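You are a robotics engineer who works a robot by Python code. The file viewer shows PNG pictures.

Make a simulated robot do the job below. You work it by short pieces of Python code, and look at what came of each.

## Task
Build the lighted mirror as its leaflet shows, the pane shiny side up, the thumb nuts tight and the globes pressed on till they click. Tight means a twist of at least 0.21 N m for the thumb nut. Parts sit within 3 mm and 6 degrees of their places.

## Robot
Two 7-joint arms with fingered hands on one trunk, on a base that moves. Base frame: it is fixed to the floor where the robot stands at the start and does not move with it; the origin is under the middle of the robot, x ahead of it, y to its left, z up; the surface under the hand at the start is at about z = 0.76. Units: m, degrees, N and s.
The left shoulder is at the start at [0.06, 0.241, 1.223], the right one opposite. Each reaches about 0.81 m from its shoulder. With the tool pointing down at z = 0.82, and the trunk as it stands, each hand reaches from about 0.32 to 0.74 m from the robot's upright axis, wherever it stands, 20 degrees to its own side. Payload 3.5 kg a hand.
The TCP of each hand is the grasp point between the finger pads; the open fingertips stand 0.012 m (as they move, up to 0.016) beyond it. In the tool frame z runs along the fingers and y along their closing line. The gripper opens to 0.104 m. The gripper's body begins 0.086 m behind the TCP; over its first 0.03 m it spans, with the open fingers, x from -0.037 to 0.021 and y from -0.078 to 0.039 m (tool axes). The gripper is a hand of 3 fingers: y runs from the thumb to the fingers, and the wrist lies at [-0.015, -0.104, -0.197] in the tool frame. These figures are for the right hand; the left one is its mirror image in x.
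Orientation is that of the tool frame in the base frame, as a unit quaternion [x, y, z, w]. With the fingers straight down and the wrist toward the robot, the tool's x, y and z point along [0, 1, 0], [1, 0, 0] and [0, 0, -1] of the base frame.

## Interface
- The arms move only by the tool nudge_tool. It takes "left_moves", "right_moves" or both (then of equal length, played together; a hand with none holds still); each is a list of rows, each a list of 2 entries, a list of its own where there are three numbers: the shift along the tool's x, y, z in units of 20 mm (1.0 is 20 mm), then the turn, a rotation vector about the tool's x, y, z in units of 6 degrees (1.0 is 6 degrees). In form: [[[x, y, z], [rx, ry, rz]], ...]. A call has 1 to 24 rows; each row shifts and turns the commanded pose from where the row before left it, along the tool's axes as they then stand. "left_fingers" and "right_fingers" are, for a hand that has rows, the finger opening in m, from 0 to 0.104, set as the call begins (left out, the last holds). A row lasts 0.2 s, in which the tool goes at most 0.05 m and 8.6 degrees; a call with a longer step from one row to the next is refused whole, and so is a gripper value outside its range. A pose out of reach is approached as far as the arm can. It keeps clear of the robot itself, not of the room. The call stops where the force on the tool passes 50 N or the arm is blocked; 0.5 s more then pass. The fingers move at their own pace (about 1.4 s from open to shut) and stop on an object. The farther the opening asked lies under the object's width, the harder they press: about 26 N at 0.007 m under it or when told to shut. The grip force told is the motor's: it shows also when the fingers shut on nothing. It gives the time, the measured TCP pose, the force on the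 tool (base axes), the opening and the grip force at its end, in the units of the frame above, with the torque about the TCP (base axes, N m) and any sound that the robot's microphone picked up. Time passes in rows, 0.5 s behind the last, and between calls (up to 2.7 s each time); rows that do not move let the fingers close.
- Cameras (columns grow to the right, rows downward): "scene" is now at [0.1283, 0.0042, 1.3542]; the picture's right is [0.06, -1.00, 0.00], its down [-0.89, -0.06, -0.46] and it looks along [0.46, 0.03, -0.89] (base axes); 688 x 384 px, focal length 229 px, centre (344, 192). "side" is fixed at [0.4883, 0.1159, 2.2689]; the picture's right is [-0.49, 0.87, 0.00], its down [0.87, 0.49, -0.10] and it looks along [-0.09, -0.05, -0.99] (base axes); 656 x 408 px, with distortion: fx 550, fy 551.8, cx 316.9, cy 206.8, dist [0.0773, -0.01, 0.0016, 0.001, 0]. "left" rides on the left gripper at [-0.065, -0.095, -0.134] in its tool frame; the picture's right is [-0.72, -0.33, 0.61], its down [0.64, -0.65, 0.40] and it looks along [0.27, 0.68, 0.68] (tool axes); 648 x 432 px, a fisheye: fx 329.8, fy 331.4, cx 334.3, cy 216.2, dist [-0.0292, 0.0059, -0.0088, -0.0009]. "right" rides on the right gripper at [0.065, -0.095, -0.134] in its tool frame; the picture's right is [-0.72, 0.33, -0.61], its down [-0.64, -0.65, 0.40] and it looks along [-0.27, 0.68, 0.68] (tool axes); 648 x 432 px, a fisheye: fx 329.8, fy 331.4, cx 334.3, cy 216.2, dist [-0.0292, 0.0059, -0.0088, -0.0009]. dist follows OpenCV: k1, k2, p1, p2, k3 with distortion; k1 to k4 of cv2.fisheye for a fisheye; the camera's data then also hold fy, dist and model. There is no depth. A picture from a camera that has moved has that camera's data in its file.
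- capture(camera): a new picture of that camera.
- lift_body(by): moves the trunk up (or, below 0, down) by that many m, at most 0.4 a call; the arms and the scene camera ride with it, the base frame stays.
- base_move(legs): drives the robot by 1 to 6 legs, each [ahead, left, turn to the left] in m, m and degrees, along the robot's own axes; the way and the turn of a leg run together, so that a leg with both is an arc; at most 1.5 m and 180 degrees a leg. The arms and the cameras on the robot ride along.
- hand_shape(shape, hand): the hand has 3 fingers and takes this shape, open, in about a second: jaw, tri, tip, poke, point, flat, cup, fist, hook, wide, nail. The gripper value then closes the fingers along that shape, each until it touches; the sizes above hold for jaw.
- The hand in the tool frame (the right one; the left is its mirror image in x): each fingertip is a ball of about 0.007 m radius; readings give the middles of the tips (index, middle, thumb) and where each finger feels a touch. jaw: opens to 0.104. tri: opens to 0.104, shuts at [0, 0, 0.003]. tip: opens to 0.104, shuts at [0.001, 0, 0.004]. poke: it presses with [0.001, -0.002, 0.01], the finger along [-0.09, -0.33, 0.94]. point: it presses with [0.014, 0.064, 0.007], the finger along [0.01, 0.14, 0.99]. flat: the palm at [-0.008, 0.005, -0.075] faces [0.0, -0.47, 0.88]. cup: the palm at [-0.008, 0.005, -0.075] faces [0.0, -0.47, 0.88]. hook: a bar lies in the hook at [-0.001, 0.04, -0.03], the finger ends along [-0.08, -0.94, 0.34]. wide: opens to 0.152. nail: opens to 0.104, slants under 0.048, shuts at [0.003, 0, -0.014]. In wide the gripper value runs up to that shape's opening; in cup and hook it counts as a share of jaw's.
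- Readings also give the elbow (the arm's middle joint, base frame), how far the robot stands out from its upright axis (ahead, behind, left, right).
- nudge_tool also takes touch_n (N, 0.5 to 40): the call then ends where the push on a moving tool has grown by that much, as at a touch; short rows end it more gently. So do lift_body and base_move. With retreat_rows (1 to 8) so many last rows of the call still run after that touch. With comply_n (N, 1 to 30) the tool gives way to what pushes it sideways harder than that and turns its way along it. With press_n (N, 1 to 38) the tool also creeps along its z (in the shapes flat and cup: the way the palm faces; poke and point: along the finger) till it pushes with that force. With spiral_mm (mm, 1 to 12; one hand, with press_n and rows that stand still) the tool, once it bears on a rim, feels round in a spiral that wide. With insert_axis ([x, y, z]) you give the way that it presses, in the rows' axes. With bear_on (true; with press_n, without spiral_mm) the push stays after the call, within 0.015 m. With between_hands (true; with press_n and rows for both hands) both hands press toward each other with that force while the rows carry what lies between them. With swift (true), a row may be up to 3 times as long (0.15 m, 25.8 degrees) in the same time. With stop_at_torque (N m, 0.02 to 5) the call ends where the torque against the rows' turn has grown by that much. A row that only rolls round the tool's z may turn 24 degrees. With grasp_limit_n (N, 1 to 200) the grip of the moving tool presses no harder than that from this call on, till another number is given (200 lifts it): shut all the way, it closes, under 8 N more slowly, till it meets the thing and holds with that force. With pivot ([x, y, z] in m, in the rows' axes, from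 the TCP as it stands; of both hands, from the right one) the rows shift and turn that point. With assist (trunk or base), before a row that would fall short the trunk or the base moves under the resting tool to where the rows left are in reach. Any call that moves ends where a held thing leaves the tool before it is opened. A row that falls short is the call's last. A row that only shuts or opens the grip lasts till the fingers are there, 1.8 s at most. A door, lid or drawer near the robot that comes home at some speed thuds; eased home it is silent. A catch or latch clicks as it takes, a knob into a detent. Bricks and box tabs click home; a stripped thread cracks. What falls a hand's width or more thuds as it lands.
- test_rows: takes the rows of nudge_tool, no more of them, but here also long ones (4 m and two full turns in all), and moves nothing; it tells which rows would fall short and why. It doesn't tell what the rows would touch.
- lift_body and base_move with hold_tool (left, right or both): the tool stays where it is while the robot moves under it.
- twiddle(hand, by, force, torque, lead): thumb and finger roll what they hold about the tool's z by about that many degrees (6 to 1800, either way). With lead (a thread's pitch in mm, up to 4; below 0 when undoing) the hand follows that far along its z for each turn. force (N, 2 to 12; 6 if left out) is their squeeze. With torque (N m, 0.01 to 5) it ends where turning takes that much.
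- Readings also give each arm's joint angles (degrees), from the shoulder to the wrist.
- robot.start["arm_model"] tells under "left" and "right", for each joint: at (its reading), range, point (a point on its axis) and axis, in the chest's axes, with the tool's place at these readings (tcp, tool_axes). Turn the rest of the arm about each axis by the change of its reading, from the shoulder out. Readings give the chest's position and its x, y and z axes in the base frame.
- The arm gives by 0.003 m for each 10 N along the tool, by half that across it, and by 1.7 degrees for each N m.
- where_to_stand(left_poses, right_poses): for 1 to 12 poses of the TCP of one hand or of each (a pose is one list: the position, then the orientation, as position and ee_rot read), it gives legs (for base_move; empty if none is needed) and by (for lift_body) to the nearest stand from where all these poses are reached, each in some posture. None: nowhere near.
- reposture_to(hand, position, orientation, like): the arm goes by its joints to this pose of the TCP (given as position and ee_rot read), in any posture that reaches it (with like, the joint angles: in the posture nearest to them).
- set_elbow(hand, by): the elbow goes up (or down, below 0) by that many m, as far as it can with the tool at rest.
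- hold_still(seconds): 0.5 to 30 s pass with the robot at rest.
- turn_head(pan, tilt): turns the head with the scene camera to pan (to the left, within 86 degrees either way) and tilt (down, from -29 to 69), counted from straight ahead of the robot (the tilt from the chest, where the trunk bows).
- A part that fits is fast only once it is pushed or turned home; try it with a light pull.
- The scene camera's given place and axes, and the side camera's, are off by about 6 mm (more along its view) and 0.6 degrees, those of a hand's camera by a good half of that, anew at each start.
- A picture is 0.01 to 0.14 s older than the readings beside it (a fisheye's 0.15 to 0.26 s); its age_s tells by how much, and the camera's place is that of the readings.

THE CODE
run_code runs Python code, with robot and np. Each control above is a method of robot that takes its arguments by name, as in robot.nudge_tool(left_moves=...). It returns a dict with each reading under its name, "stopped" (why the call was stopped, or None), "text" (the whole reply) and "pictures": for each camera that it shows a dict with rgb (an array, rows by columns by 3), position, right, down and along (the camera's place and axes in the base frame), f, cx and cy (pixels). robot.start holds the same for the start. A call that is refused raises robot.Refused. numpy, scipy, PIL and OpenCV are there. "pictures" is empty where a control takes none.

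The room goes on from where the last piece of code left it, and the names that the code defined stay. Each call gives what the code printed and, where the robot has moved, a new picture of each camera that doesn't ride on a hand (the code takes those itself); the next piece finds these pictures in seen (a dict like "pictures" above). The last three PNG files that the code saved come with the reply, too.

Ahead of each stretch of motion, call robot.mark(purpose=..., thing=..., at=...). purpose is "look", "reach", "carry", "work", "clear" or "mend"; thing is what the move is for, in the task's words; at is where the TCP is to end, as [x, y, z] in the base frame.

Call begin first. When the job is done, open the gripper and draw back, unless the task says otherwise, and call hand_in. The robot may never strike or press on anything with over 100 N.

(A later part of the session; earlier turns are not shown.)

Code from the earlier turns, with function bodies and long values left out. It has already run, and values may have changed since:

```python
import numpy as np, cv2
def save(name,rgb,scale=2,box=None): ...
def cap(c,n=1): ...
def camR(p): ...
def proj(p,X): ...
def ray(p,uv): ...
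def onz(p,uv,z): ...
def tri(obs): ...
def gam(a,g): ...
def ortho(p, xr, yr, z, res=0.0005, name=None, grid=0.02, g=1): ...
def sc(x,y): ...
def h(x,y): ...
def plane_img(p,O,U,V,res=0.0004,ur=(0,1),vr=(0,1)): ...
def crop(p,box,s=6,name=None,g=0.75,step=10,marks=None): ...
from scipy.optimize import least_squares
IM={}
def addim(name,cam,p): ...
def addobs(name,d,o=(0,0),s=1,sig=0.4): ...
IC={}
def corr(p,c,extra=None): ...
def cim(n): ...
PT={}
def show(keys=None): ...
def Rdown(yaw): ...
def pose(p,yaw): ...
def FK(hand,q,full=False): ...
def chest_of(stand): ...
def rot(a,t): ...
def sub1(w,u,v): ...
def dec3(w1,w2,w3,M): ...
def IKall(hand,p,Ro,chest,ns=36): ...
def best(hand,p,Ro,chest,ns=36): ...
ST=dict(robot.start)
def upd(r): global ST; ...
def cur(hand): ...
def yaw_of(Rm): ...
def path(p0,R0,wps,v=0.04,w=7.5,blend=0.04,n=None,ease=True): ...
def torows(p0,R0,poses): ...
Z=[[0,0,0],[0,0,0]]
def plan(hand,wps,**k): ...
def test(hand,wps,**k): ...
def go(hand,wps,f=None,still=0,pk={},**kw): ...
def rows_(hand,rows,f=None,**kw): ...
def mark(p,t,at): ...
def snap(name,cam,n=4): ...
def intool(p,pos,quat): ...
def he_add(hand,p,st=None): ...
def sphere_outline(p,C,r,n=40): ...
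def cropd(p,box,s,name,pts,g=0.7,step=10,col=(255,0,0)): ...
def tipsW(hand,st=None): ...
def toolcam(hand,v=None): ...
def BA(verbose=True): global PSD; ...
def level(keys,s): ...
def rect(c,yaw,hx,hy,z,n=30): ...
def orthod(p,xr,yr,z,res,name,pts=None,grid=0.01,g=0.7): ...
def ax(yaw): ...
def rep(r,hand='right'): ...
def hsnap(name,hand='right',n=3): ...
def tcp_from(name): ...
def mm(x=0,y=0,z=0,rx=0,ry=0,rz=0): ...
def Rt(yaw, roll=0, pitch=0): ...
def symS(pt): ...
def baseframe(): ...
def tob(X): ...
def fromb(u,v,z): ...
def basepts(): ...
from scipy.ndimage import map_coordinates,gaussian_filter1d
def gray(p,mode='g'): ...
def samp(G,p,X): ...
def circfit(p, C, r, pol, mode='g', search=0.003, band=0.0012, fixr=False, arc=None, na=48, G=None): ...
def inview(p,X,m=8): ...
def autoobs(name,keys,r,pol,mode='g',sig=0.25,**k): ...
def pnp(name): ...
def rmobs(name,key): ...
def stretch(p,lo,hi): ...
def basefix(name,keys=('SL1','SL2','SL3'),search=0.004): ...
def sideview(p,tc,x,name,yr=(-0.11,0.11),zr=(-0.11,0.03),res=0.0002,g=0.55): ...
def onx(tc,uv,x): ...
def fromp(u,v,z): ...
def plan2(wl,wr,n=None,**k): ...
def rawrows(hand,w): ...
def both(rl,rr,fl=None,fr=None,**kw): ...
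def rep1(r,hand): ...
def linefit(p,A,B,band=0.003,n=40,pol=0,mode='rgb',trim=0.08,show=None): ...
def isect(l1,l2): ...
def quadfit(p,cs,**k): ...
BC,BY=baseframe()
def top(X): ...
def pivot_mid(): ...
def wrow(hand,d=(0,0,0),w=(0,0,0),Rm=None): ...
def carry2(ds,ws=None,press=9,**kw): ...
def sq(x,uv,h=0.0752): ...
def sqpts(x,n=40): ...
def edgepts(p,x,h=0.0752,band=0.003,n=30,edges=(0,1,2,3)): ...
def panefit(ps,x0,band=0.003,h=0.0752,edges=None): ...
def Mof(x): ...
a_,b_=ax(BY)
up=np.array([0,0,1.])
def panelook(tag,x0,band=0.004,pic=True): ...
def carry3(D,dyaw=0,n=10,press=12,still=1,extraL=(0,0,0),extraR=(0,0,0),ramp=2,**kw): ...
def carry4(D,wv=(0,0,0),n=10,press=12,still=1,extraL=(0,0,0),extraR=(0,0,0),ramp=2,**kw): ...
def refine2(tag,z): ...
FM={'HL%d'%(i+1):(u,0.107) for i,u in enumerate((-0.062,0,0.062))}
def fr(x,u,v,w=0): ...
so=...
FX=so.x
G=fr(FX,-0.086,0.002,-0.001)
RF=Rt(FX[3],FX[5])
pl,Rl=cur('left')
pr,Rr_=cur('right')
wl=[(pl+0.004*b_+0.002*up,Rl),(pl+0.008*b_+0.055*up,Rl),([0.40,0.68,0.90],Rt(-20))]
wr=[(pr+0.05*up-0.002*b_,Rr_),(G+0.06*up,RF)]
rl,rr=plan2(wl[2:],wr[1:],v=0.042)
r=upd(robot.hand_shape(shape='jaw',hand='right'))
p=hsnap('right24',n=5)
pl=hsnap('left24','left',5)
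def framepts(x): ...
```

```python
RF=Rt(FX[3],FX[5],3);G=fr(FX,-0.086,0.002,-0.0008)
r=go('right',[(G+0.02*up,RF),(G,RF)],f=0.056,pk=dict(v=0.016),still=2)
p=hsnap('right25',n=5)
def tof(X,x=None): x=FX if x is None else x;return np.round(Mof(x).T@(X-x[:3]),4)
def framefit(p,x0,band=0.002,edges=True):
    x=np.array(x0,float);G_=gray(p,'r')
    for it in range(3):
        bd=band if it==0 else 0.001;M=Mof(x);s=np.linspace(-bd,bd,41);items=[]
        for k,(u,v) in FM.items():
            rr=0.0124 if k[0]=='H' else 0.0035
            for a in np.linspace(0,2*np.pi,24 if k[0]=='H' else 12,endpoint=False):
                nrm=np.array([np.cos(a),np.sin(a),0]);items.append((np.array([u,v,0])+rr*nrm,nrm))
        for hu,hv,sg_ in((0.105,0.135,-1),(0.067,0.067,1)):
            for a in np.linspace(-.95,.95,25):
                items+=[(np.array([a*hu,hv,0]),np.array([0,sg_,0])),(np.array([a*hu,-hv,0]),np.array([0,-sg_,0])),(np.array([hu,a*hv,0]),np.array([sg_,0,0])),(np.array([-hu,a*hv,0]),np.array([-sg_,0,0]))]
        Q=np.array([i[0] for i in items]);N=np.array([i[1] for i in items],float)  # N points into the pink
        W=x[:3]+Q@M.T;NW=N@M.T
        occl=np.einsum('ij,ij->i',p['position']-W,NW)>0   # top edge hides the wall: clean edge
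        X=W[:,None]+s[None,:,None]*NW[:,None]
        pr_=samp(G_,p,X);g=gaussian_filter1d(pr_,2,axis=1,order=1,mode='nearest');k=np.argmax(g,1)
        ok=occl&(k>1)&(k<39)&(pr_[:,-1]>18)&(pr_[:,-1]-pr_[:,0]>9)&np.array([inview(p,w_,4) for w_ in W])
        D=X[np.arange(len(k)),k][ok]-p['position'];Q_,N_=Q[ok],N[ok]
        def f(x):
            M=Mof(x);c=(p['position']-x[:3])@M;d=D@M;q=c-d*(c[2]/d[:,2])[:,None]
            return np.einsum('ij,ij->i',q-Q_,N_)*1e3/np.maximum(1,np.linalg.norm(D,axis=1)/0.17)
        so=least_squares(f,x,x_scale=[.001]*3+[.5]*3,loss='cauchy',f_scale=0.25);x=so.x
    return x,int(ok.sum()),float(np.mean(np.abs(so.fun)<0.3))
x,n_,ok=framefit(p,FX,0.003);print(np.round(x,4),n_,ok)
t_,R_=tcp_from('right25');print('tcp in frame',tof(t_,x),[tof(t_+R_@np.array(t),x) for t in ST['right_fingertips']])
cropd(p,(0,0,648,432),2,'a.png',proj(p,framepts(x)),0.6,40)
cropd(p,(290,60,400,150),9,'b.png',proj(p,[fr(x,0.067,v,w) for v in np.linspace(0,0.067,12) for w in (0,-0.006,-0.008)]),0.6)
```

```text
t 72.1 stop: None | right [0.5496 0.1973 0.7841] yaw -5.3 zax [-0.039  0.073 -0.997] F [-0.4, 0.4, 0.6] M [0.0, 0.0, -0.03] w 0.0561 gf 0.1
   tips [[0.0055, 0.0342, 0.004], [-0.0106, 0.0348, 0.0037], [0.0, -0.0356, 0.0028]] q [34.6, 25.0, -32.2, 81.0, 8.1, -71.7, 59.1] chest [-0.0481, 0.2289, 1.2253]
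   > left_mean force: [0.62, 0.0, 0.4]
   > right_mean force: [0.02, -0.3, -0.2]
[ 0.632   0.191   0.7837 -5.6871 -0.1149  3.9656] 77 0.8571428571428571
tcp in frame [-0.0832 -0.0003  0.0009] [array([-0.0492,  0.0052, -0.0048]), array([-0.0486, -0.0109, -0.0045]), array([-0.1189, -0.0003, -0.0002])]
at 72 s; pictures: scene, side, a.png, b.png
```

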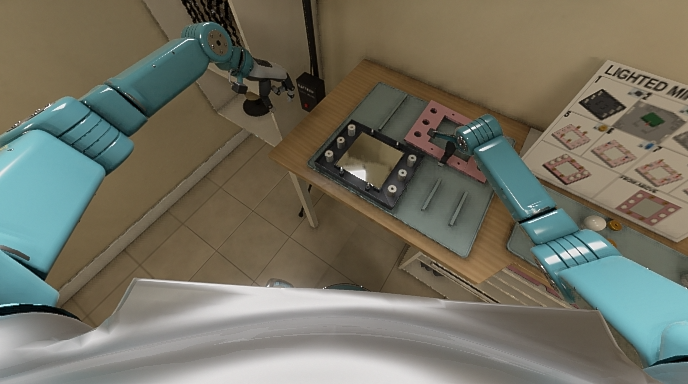

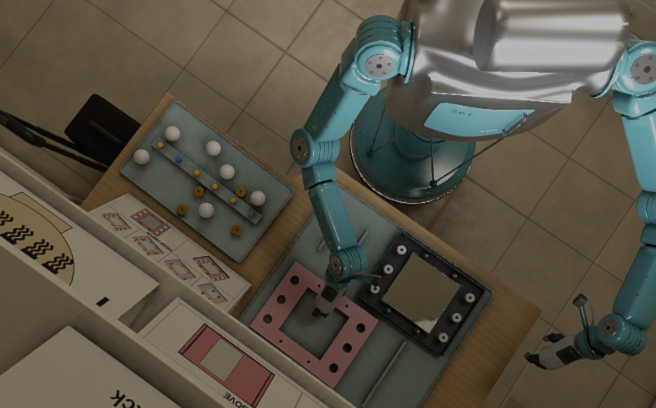

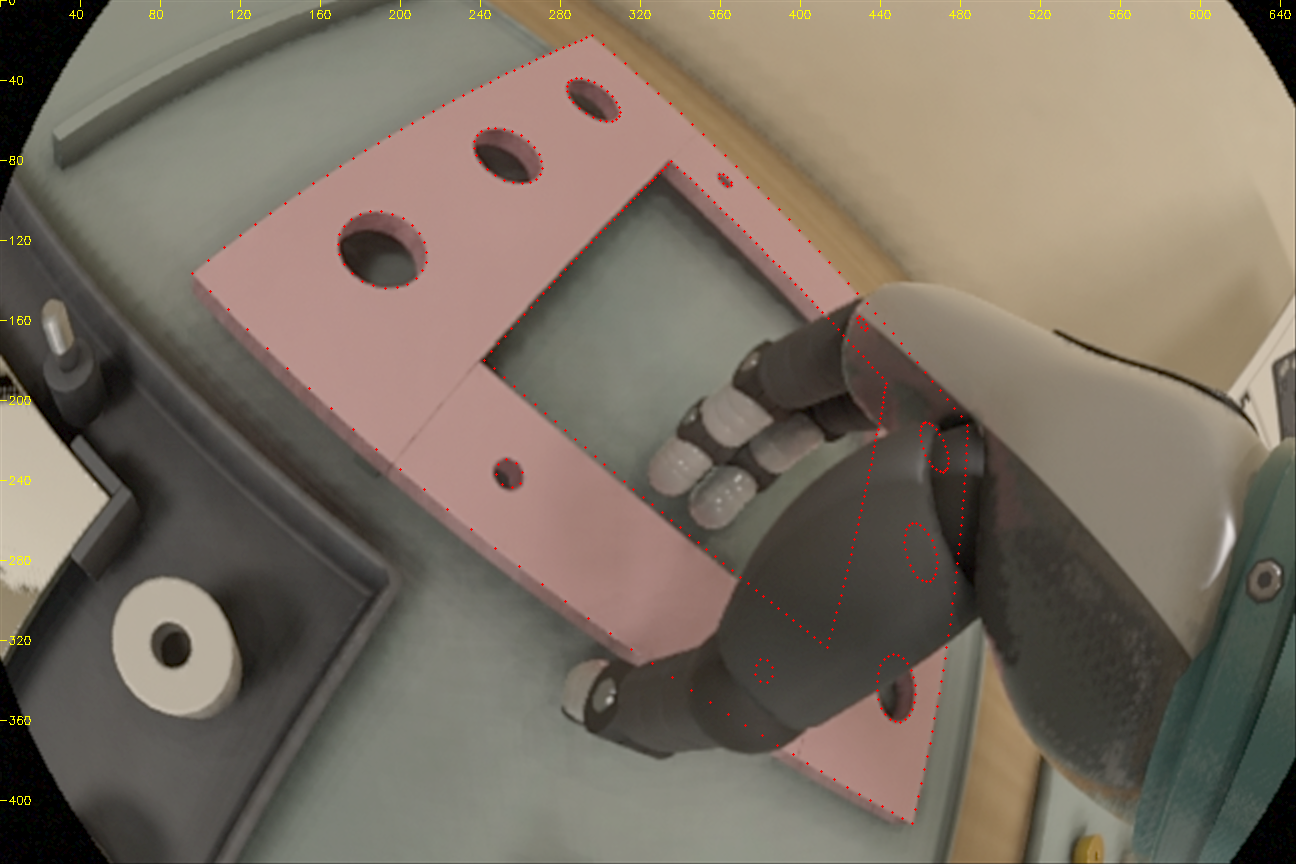

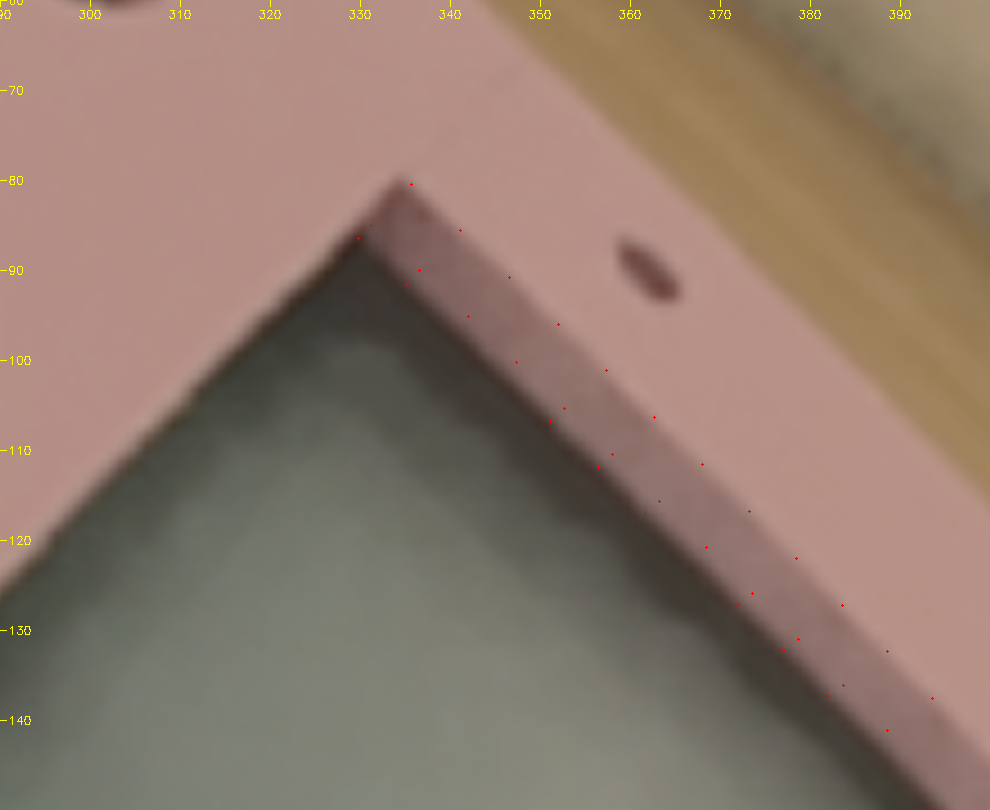

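```python
d=Mof(x)@np.array([-0.0028,0.0013,-0.0018])
r=rows_('right',[wrow('right',d),Z],grasp_limit_n=200)
r=rows_('right',[Z,Z],f=0.026)
p=hsnap('right26',n=5);x,n_,ok=framefit(p,x,0.003);print(np.round(x,4),n_,ok)
t_,R_=tcp_from('right26');print('tcp in frame',tof(t_,x),[tof(t_+R_@np.array(t),x) for t in ST['right_fingertips']])
```

```text
t 72.8 stop: None | right [0.5462 0.1992 0.7832] yaw -5.5 zax [-0.039  0.073 -0.997] F [0.5, 0.3, 0.0] M [-0.02, -0.03, 0.04] w 0.0561 gf 0.1
   tips [[0.0055, 0.0342, 0.004], [-0.0106, 0.0348, 0.0037], [0.0, -0.0356, 0.0028]] q [34.2, 24.8, -32.3, 81.2, 7.7, -71.8, 59.4] chest [-0.0481, 0.2289, 1.2253]
t 74.3 stop: None | right [0.5467 0.199  0.7831] yaw -5.4 zax [-0.036  0.072 -0.997] F [-0.7, -0.9, -0.4] M [-0.01, -0.05, 0.0] w 0.0294 gf 18.3
   tips [[0.0058, 0.0216, 0.0041], [-0.0118, 0.023, 0.0034], [-0.0002, -0.0227, 0.0033]] q [34.2, 24.8, -32.4, 81.2, 7.5, -71.6, 59.4] chest [-0.0481, 0.2289, 1.2253]
   > left_mean force: [0.05, 0.27, 0.06]
   > right_mean force: [-0.02, 0.12, 0.02]
   > right_touch: [[0.0061, 0.0179, 0.0043], [-0.0107, 0.0178, 0.0042], [-0.0004, -0.0188, 0.0026]]
[ 0.6336  0.1891  0.7839 -5.728  -0.1793  3.8988] 79 0.8481012658227848
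tcp in frame [-0.0858  0.0011 -0.0012] [array([-0.0645,  0.0069, -0.0063]), array([-0.063 , -0.0107, -0.0057]), array([-0.1087,  0.0009, -0.0034])]
at 74 s; pictures: scene, side
```

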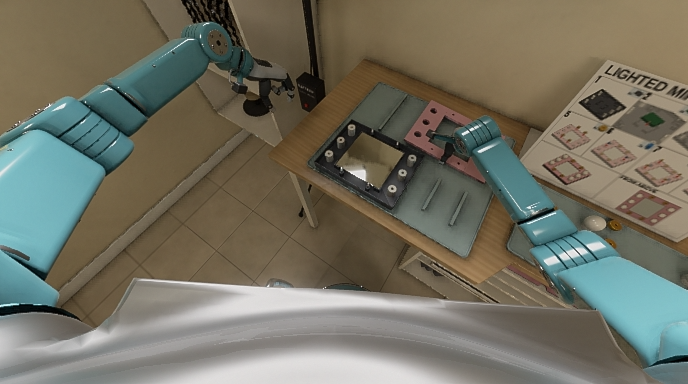

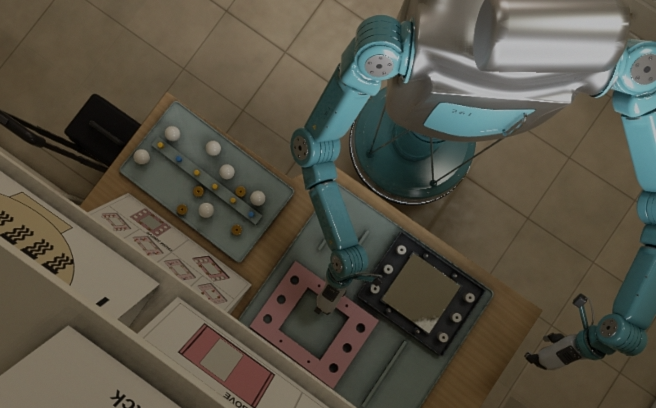

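```python
mark('carry','frame',fromb(-0.086,0.001,0.805))
r=rows_('right',[Z,wrow('right',0.002*up),wrow('right',0.005*up),wrow('right',0.008*up),wrow('right',0.006*up),Z,Z],f=0.015)
p=hsnap('right27',n=5);t_,R_=tcp_from('right27')
best_=None
for pit in (0,2,4,6):
    x0=x.copy();x0[4]=pit;x0[:3]=t_+Mof(x0)@np.array([0.0858,-0.001,0.0012])
    xx,n_,ok=framefit(p,x0,0.004)
    if best_ is None or n_*ok>best_[0]: best_=(n_*ok,xx)
x=best_[1];print(np.round(x,4),best_[0]);print('tcp in frame',tof(t_,x),[tof(t_+R_@np.array(t),x) for t in ST['right_fingertips']])
cropd(p,(0,0,648,432),2,'a.png',proj(p,framepts(x)),0.6,40)
```

```text
t 75.9 stop: None | right [0.5466 0.201  0.8033] yaw -5.4 zax [-0.043  0.069 -0.997] F [-0.1, 0.4, -2.7] M [0.0, 0.25, 0.02] w 0.03 gf 26.1
   tips [[0.0065, 0.0228, 0.0039], [-0.0118, 0.023, 0.0034], [-0.0002, -0.0227, 0.0033]] q [35.1, 25.3, -31.6, 84.4, 8.6, -75.7, 58.6] chest [-0.0478, 0.2289, 1.2253]
   > left_mean force: [-0.09, -0.41, 0.37]
   > right_mean force: [-0.25, -0.2, -2.84]
   > right_touch: [[0.0061, 0.0196, 0.0044], [-0.0108, 0.0194, 0.004], [0.0002, -0.0184, 0.0028]]
[ 0.6301  0.1912  0.7996 -6.1057  3.564   3.7771] 59.0
tcp in frame [-0.0846  0.001  -0.0012] [array([-0.0619,  0.0078, -0.0049]), array([-0.0615, -0.0105, -0.0044]), array([-0.1073,  0.0005, -0.0047])]
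at 76 s; pictures: scene, side, a.png
```

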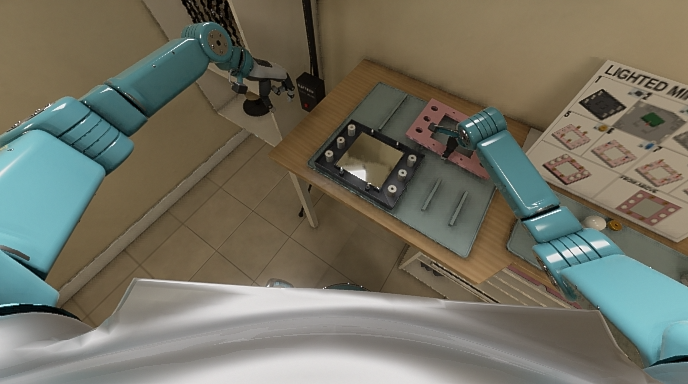

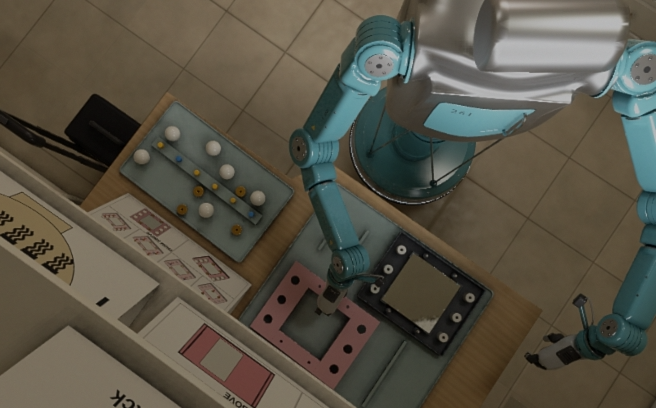

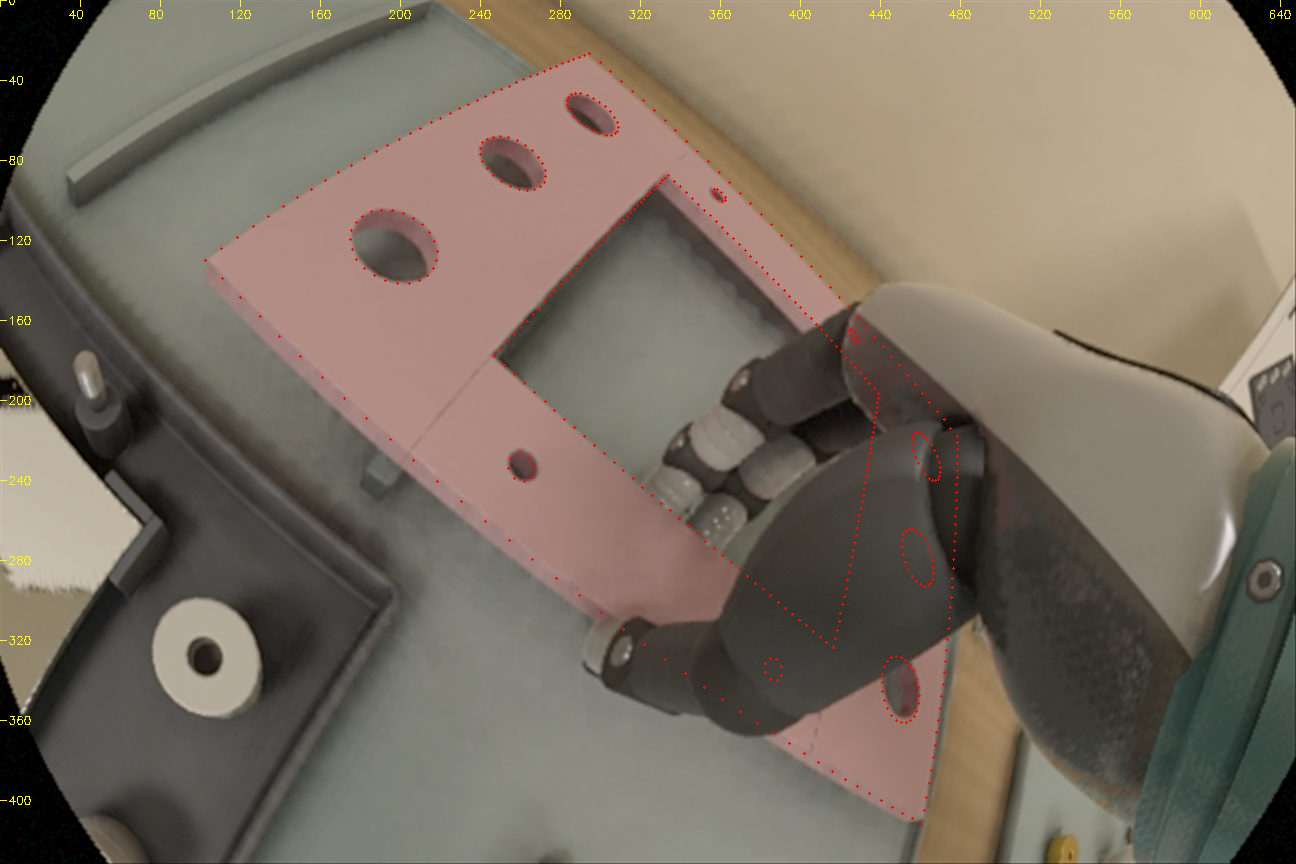

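```python
def tool_for(xc,t_,R_,xt):
    Q=Mof(xt)@Mof(xc).T;return xt[:3]+Q@(t_-xc[:3]),Q@R_
def FXt(X,yaw=None,pit=0,rol=0): return np.r_[X,BY if yaw is None else yaw,pit,rol]
w1=tool_for(x,t_,R_,FXt([0.63,0.191,0.842],pit=-0.5));w2=tool_for(x,t_,R_,FXt(fromb(0,0,0.842),pit=-0.5));w3=tool_for(x,t_,R_,FXt(fromb(0,0,0.828)))
w4=tool_for(x,t_,R_,FXt(fromb(0,0,0.80)))
print(robot.test_rows(right_moves=rawrows('right',[w1,w2,w3,w4]))['text'])
r=go('right',[w1,w2,w3],pk=dict(v=0.022,blend=0.012),still=2)
p=hsnap('right28',n=6);t_,R_=tcp_from('right28');pl=hsnap('left28','left',6)
def framefit_multi(p,x0,pits=(-2,0,2,4),band=0.004,gp=np.array([-0.085,0,0])):
    best_=None
    for pit in pits:
        x1=x0.copy();x1[4]+=pit;x1[:3]=x0[:3]+Mof(x0)@gp-Mof(x1)@gp
        xx,n_,ok=framefit(p,x1,band)
        if best_ is None or n_*ok>best_[0]: best_=(n_*ok,xx)
    return best_[1],best_[0]
x,q=framefit_multi(p,FXt(fromb(0,0,0.828)));print(tob(x[:3]),np.round(x[3:]-[BY,0,0],2),q);print('tcp in frame',tof(t_,x))
cropd(p,(0,0,648,432),2,'a.png',np.r_[proj(p,framepts(x)),proj(p,[PT[k] for k in PT if k[0] in 'ST'])],0.6,40)
cropd(pl,(380,0,648,230),4,'b.png',np.r_[proj(pl,framepts(x)),proj(pl,[PT[k] for k in PT if k[0] in 'ST'])],0.6,20)
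```

```text
every row is in reach
right fingertips at the last pose, as now bent (base frame): [[0.363, 0.41, 0.795], [0.362, 0.393, 0.795], [0.317, 0.408, 0.795]]
t 80.0 stop: None | right [0.3374 0.406  0.8281] yaw -4.9 zax [ 0.014 -0.001 -1.   ] F [0.8, -1.2, -2.6] M [0.0, 0.23, 0.03] w 0.03 gf 26.0
   tips [[0.0065, 0.0228, 0.0039], [-0.0109, 0.0241, 0.0039], [-0.0007, -0.0227, 0.0015]] q [38.8, -2.3, -60.9, 87.5, -11.2, -104.0, 84.1] chest [-0.0481, 0.2289, 1.2254]
   > left_mean force: [0.14, 0.11, -0.13]
   > right_mean force: [0.03, 0.53, -3.34]
   > right_touch: [[0.0061, 0.0189, 0.0042], [-0.01, 0.0186, 0.0037], [-0.0004, -0.0182, 0.0021]]
[0.0008 0.0013 0.826 ] [2.31 1.96 0.2 ] 68.0
tcp in frame [-0.0857  0.0013 -0.0014]
at 80 s; pictures: scene, side, a.png, b.png
```

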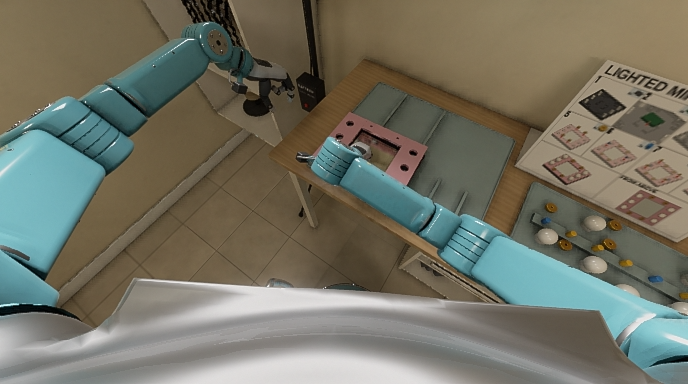

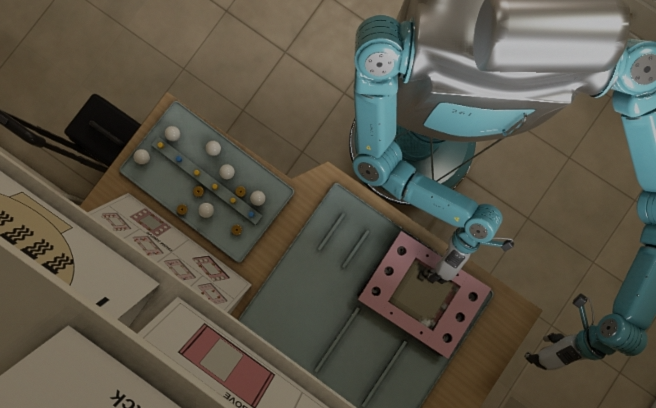

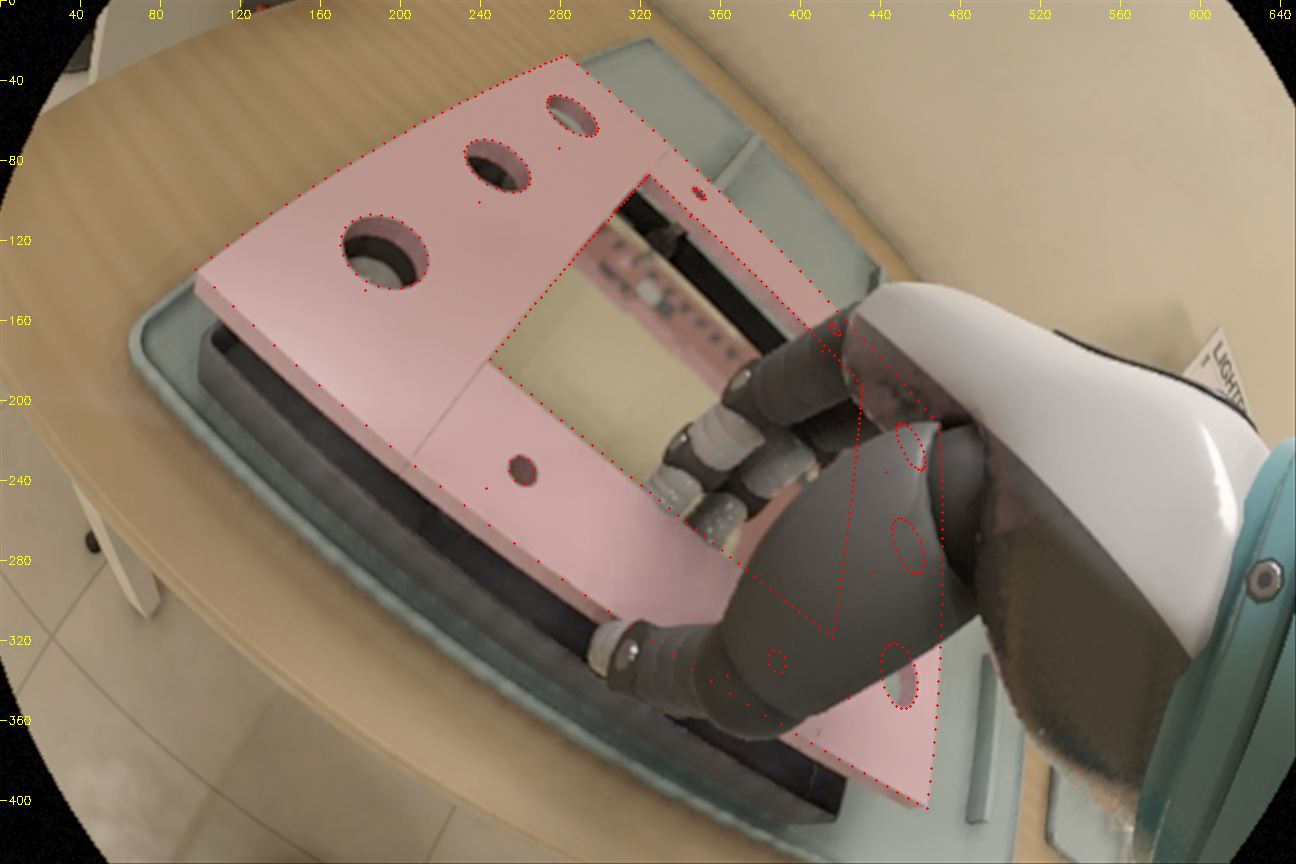

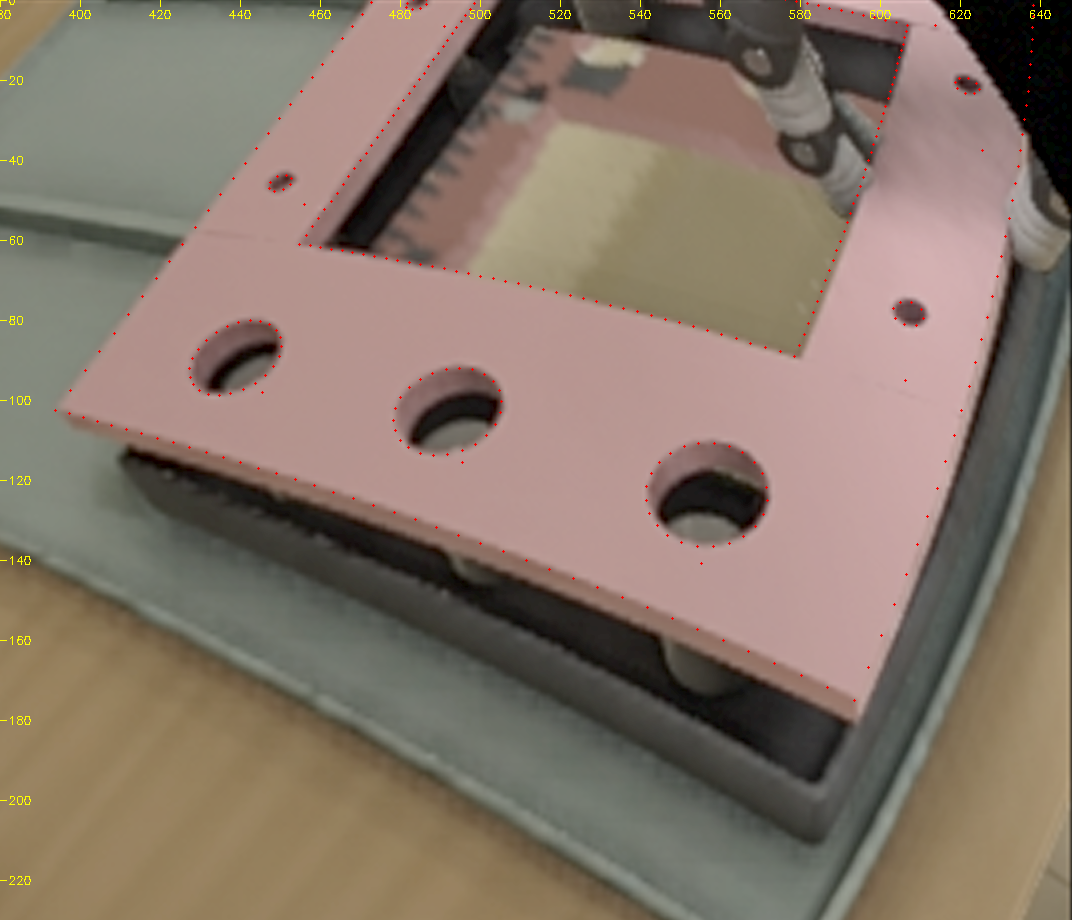

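```python
autoobs('left24',['SL1','SL2','SL3'],0.0036,1,search=0.003,sig=0.2)
p=cim('left24');cropd(p,(440,0,648,130),6,'a.png',proj(p,[PT[k] for k in PT if k[0] in 'STK']),0.6)
def shift_between(a,b,box):
    x0,y0,x1,y1=box;A=cv2.cvtColor(a,cv2.COLOR_RGB2GRAY)[y0:y1,x0:x1].astype(np.float32);B=cv2.cvtColor(b,cv2.COLOR_RGB2GRAY)[y0:y1,x0:x1].astype(np.float32)
    W=np.eye(2,3,dtype=np.float32);_,W=cv2.findTransformECC(A,B,W,cv2.MOTION_TRANSLATION,(3,100,1e-6),None,1);return W[:,2]
for box in [(300,70,380,130),(540,215,610,260),(470,380,540,425)]: print(shift_between(IM['left24'][1]['rgb'],IM['left28'][1]['rgb'],box))
print(IM['left28'][1]['position']-IM['left24'][1]['position'])
```

```text
SL1 d [ 0.29 -0.23] r 3.65 res 0.06 ok 1.00
SL2 d [ 0.25 -0.2 ] r 3.54 res 0.06 ok 1.00
SL3 d [ 0.34 -0.25] r 3.47 res 0.07 ok 1.00
[ 0.02560975 -0.20320123]
[0.20318848 0.02720553]
[ 0.22719476 -0.05629965]
[0.     0.0002 0.    ]
at 80 s; pictures: a.png
```

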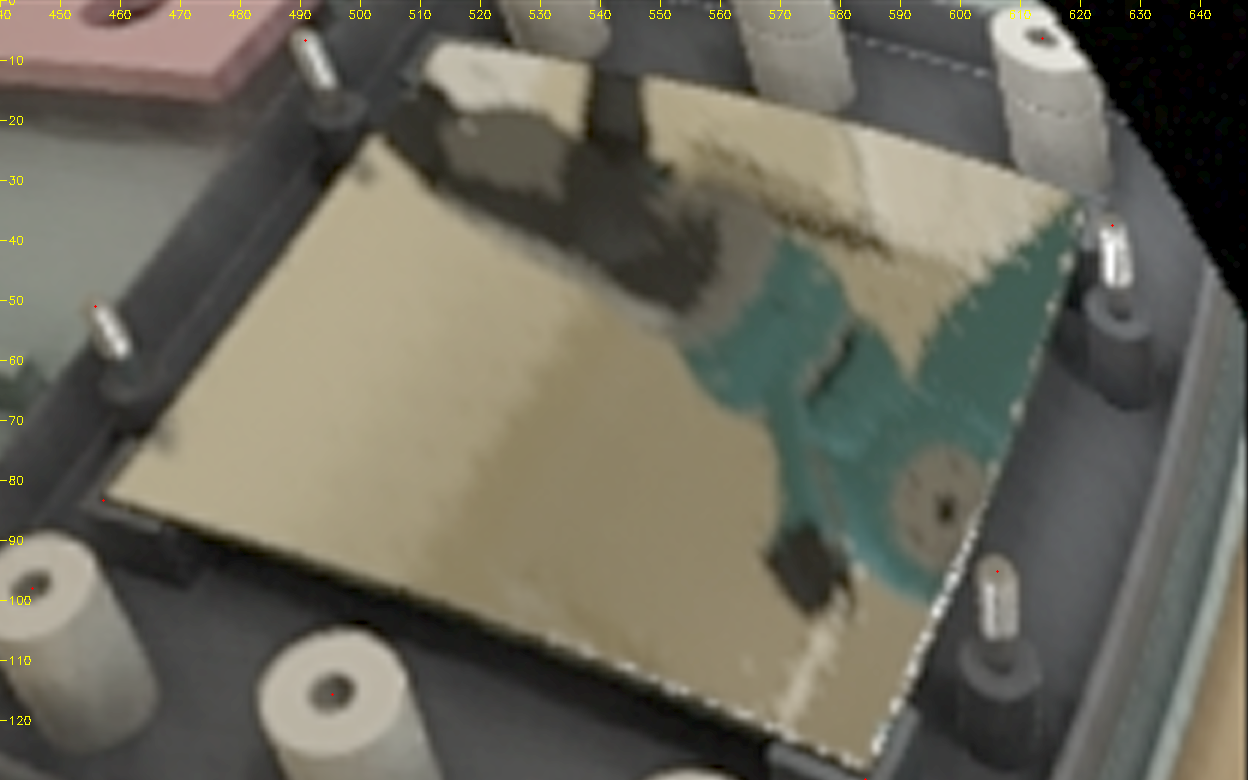

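```python
addobs('left24',dict(SR1=(1042,36,.4),Tnl=(997,570,.5),Tnr=(1112,226,.6),Tfl=(97,305,.6),Tfr=(306,39,.6)),(440,0),6)
pnp('left24')
def leftfix(n=8):
    raw=cap('left',n);q=dict(cim('left24'));q['rgb']=raw['rgb']
    sh=np.mean([shift_between(IM['left24'][1]['rgb'],raw['rgb'],box) for box in [(300,70,380,130),(540,215,610,260)]],0)
    q['cx']=q['cx']+sh[0];q['cy']=q['cy']+sh[1];return q,sh
def sidefix(n=10):
    q=dict(cim('side0'));q['rgb']=cap('side',n)['rgb'];return q
def sideframe(q,x0,keys=('HL1','HL2','HL3','HR1','HR2','HR3','hfl','hfr')):
    G_=gray(q,'r');pts={}
    for k in keys:
        C=fr(x0,*FM[k]);o=circfit(q,C,0.0124 if k[0]=='H' else 0.004,1,G=G_,search=0.003,band=0.003 if k[0]=='H' else 0.0025)
        if o: pts[k]=o[0]
    f=lambda y:np.concatenate([(fr(np.r_[y[:2],x0[2],y[2],x0[4:]],*FM[k])-pts[k])[:2] for k in pts])*1e3
    so=least_squares(f,[x0[0],x0[1],x0[3]],x_scale=[.001,.001,.5]);return np.r_[so.x[:2],x0[2],so.x[2],x0[4:]],np.round(so.fun,1)
def px(tag,x): print(tag,tob(x[:3]),np.round(x[3:]-[BY,0,0],2))
ql,sh=leftfix();xl,n_,ok=framefit(ql,x,0.003);px('left',xl);print(sh,n_,ok)
qs=sidefix();xs_,e=sideframe(qs,x);px('side',xs_);print(e)
q6=dict(cim('side0'));q6['rgb']=IM['side6'][1]['rgb']
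print([ (k,np.round((circfit(q6,PT[k],0.0118,-1,search=0.002,band=0.003)[0]-PT[k])[:2]*1e3,1)) for k in ['SL1','SL2','SL3','SR1','SR2','SR3']])
cropd(qs,(350,220,500,365),7,'a.png',proj(qs,framepts(xs_)),0.5)
```

```text
left24 corr [ 0.2  0.2 -0.1] [-0.03 -0.02 -0.02] res [[0.0, 0.1], [-0.0, -0.0], [0.0, -0.0], [0.0, 0.2], [-0.1, -0.0], [-0.1, -0.3], [-0.4, -0.0], [-0.2, -0.1]]
left [0.0007 0.0011 0.8243] [2.71 1.38 1.31]
[ 0.11729313 -0.09235942] 93 0.7311827956989247
side [0.0001 0.0014 0.826 ] [2.3  1.96 0.2 ]
[-0.   0.4 -0.   0.2  0.1  0.1  0.3  0.2  0.1 -0.1  0.3  0.2 -0.6 -0.5 -0.  -0.5]
[('SL1', array([-0.1,  0.5])), ('SL2', array([0.1, 0.5])), ('SL3', array([0.1, 0.5])), ('SR1', array([-0. , -0.1])), ('SR2', array([0.2, 0.1])), ('SR3', array([0.3, 0.1]))]
at 80 s; pictures: a.png
```

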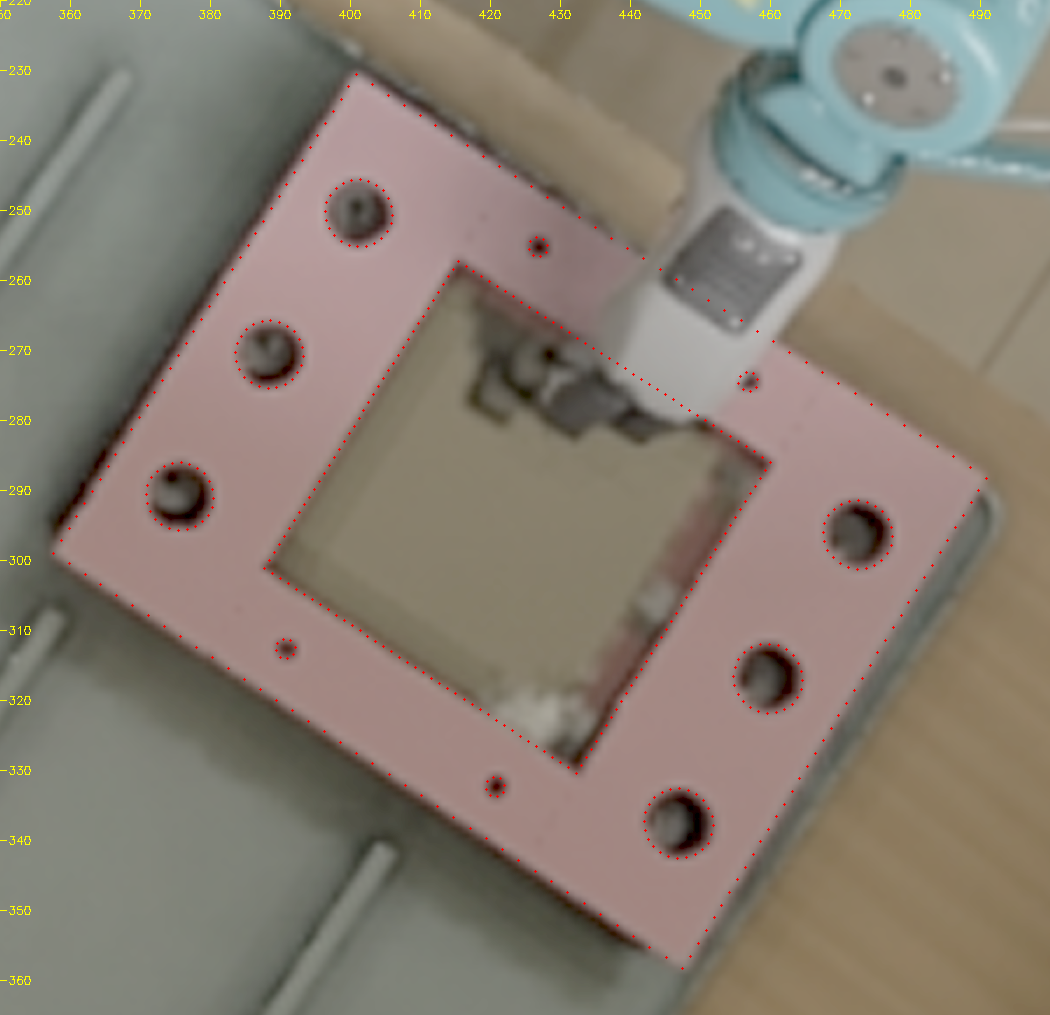

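```python
def framemove(xc,xt,n=4,still=2,**kw):
    t_,R_=cur('right');w=tool_for(xc,t_,R_,xt)
    return go('right',[w],pk=dict(n=n),still=still,**kw)
def framelook(tag,x0):
    p=hsnap('right'+tag,n=6);xr,q=framefit_multi(p,x0,pits=(-1,0,1),band=0.003);px('right',xr)
    ql,sh=leftfix();xl,n_,ok=framefit(ql,xr,0.002);px('left',xl)
    qs=sidefix();xs_,e=sideframe(qs,xr);px('side',xs_);print(e)
    cropd(ql,(380,0,648,230),4,'b.png',np.r_[proj(ql,framepts(xl))],0.6,20)
    crop(p,(80,10,400,280),4,'a.png',0.6,20)
    return xr,xl,xs_
xc=np.r_[fromb(0.0004,0.0012,0.826),BY+2.3,1.9,0.3]
r=framemove(xc,FXt(fromb(0,0,0.8215)))
xr,xl,xs_=framelook('29',FXt(fromb(0,0,0.8215)))
```

```text
t 81.5 stop: None | right [0.3399 0.4079 0.8189] yaw -7.2 zax [ 0.041 -0.007 -0.999] F [0.2, -0.6, -2.2] M [0.03, 0.21, -0.01] w 0.0294 gf 26.0
   tips [[0.0065, 0.0228, 0.0039], [-0.0121, 0.0233, 0.0042], [0.0001, -0.0236, 0.0016]] q [43.1, -1.5, -67.4, 84.2, -6.8, -104.2, 92.0] chest [-0.0479, 0.229, 1.2255]
   > left_mean force: [-0.2, 0.28, 0.02]
   > right_mean force: [-0.04, -0.09, -3.14]
   > right_touch: [[0.0051, 0.0191, 0.0035], [-0.0109, 0.018, 0.0033], [0.0002, -0.0177, 0.0035]]
right [ 0.0021 -0.0012  0.8196] [-2.46  0.04  0.35]
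left [ 0.0022 -0.0026  0.818 ] [-2.14 -0.59  2.15]
side [ 0.0015 -0.0026  0.8196] [-2.37  0.04  0.35]
[-0.1  0.1 -0.1  0.   0.2  0.   0.1 -0.1 -0.2 -0.3 -0.3  0.4 -0.1 -0.7  0.5  0.5]
at 82 s; pictures: scene, side, b.png, a.png
```

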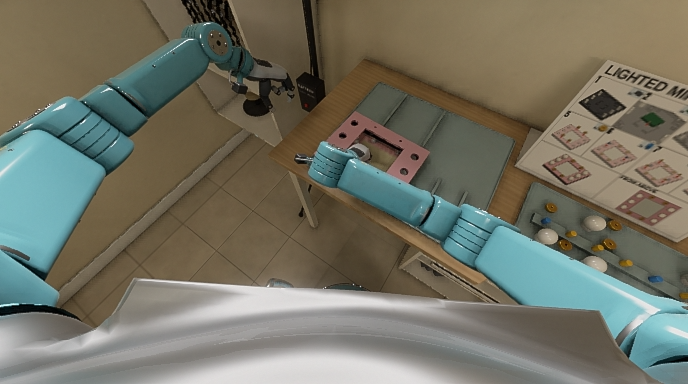

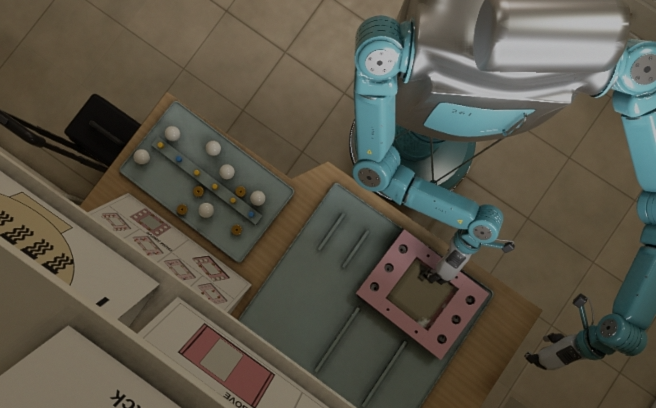

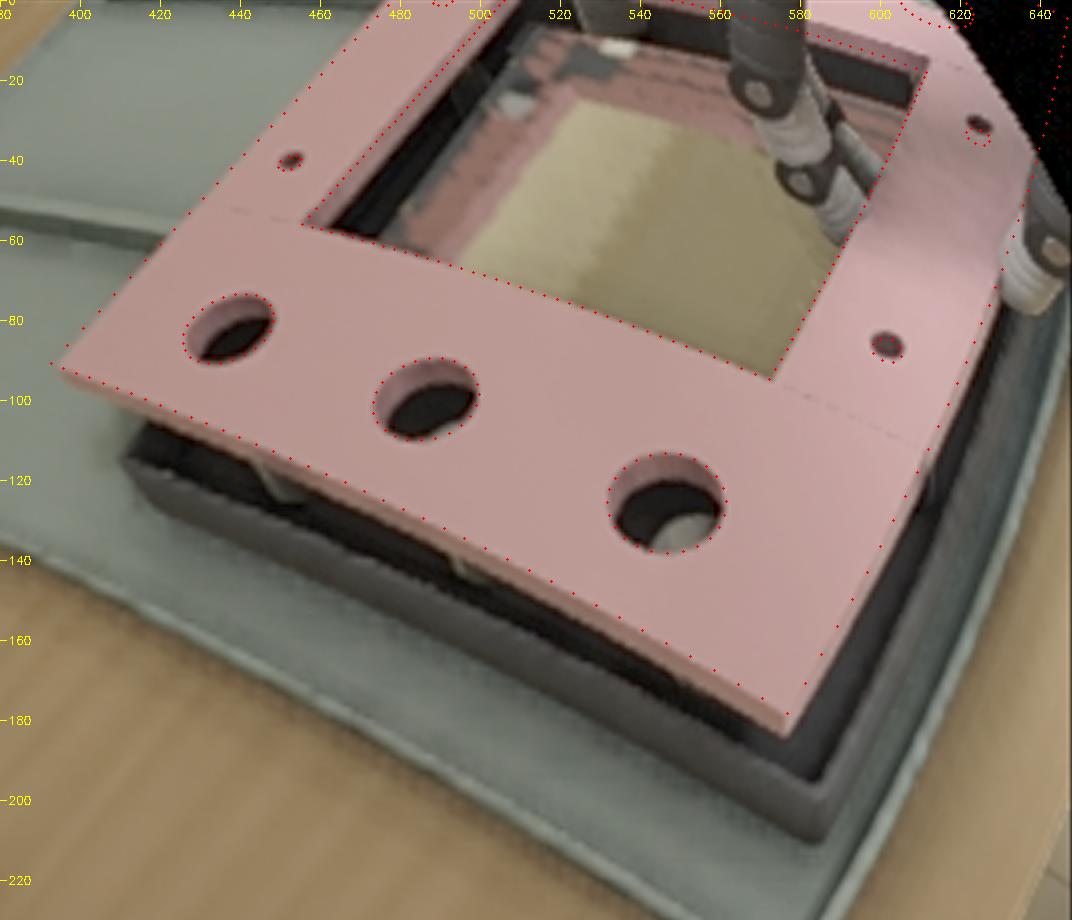

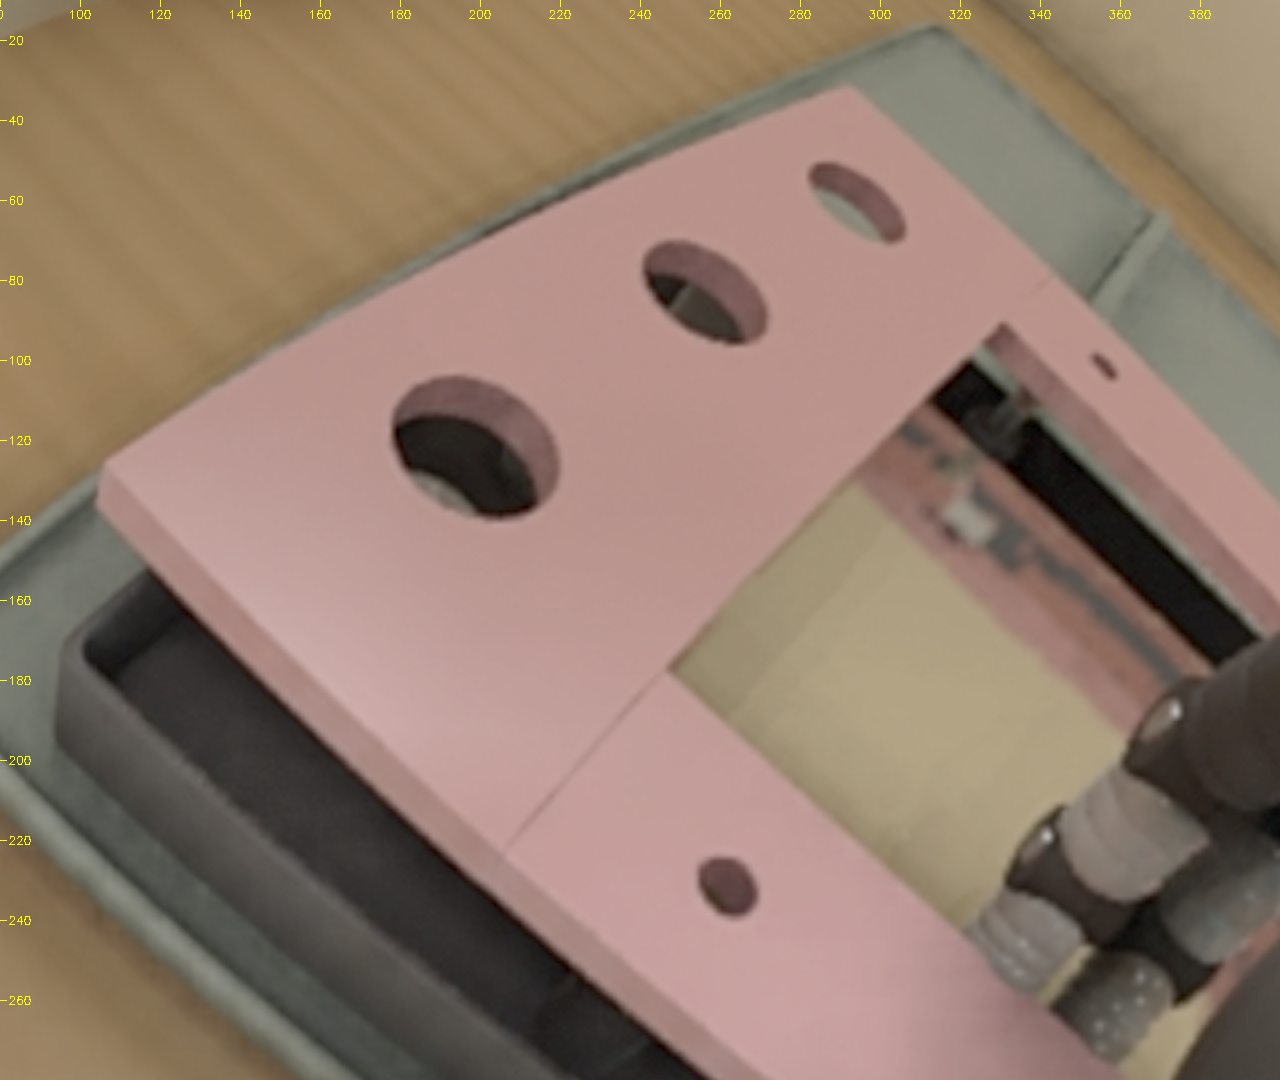

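```python
def inhand(n):
    return tcp_from(n)
xx=xr
for i in range(3):
    r=upd(robot.hold_still(seconds=0.5))
    p=snap('tmp','right',3);IC.pop('tmp',None);xx,q=framefit_multi(p,xx,pits=(0,),band=0.005);t_,R_=tcp_from('tmp');px('t%.1f'%r['time_s'],xx);print('  hand yaw %.2f'%(yaw_of(R_)-BY),tob(t_),r['right_fingertips'],r['right_gripper_force'])
```

```text
t82.0 [ 0.0014 -0.0003  0.8204] [-1.55  0.12  0.41]
  hand yaw -1.47 [-0.0843  0.0029  0.8194] [[0.0063, 0.0213, 0.0034], [-0.0118, 0.0229, 0.004], [0.0001, -0.0236, 0.0016]] 25.8
t82.5 [ 0.0017 -0.0001  0.8203] [-1.48  0.11  0.13]
  hand yaw -1.47 [-0.0842  0.0029  0.8194] [[0.0063, 0.0213, 0.0034], [-0.0118, 0.0229, 0.004], [0.0001, -0.0236, 0.0016]] 25.9
t83.0 [ 0.0015 -0.0005  0.8204] [-1.32  0.19  0.46]
  hand yaw -1.47 [-0.0843  0.003   0.8194] [[0.0063, 0.0213, 0.0034], [-0.0118, 0.0229, 0.004], [0.0001, -0.0236, 0.0016]] 26.1
at 83 s; pictures: scene, side
```

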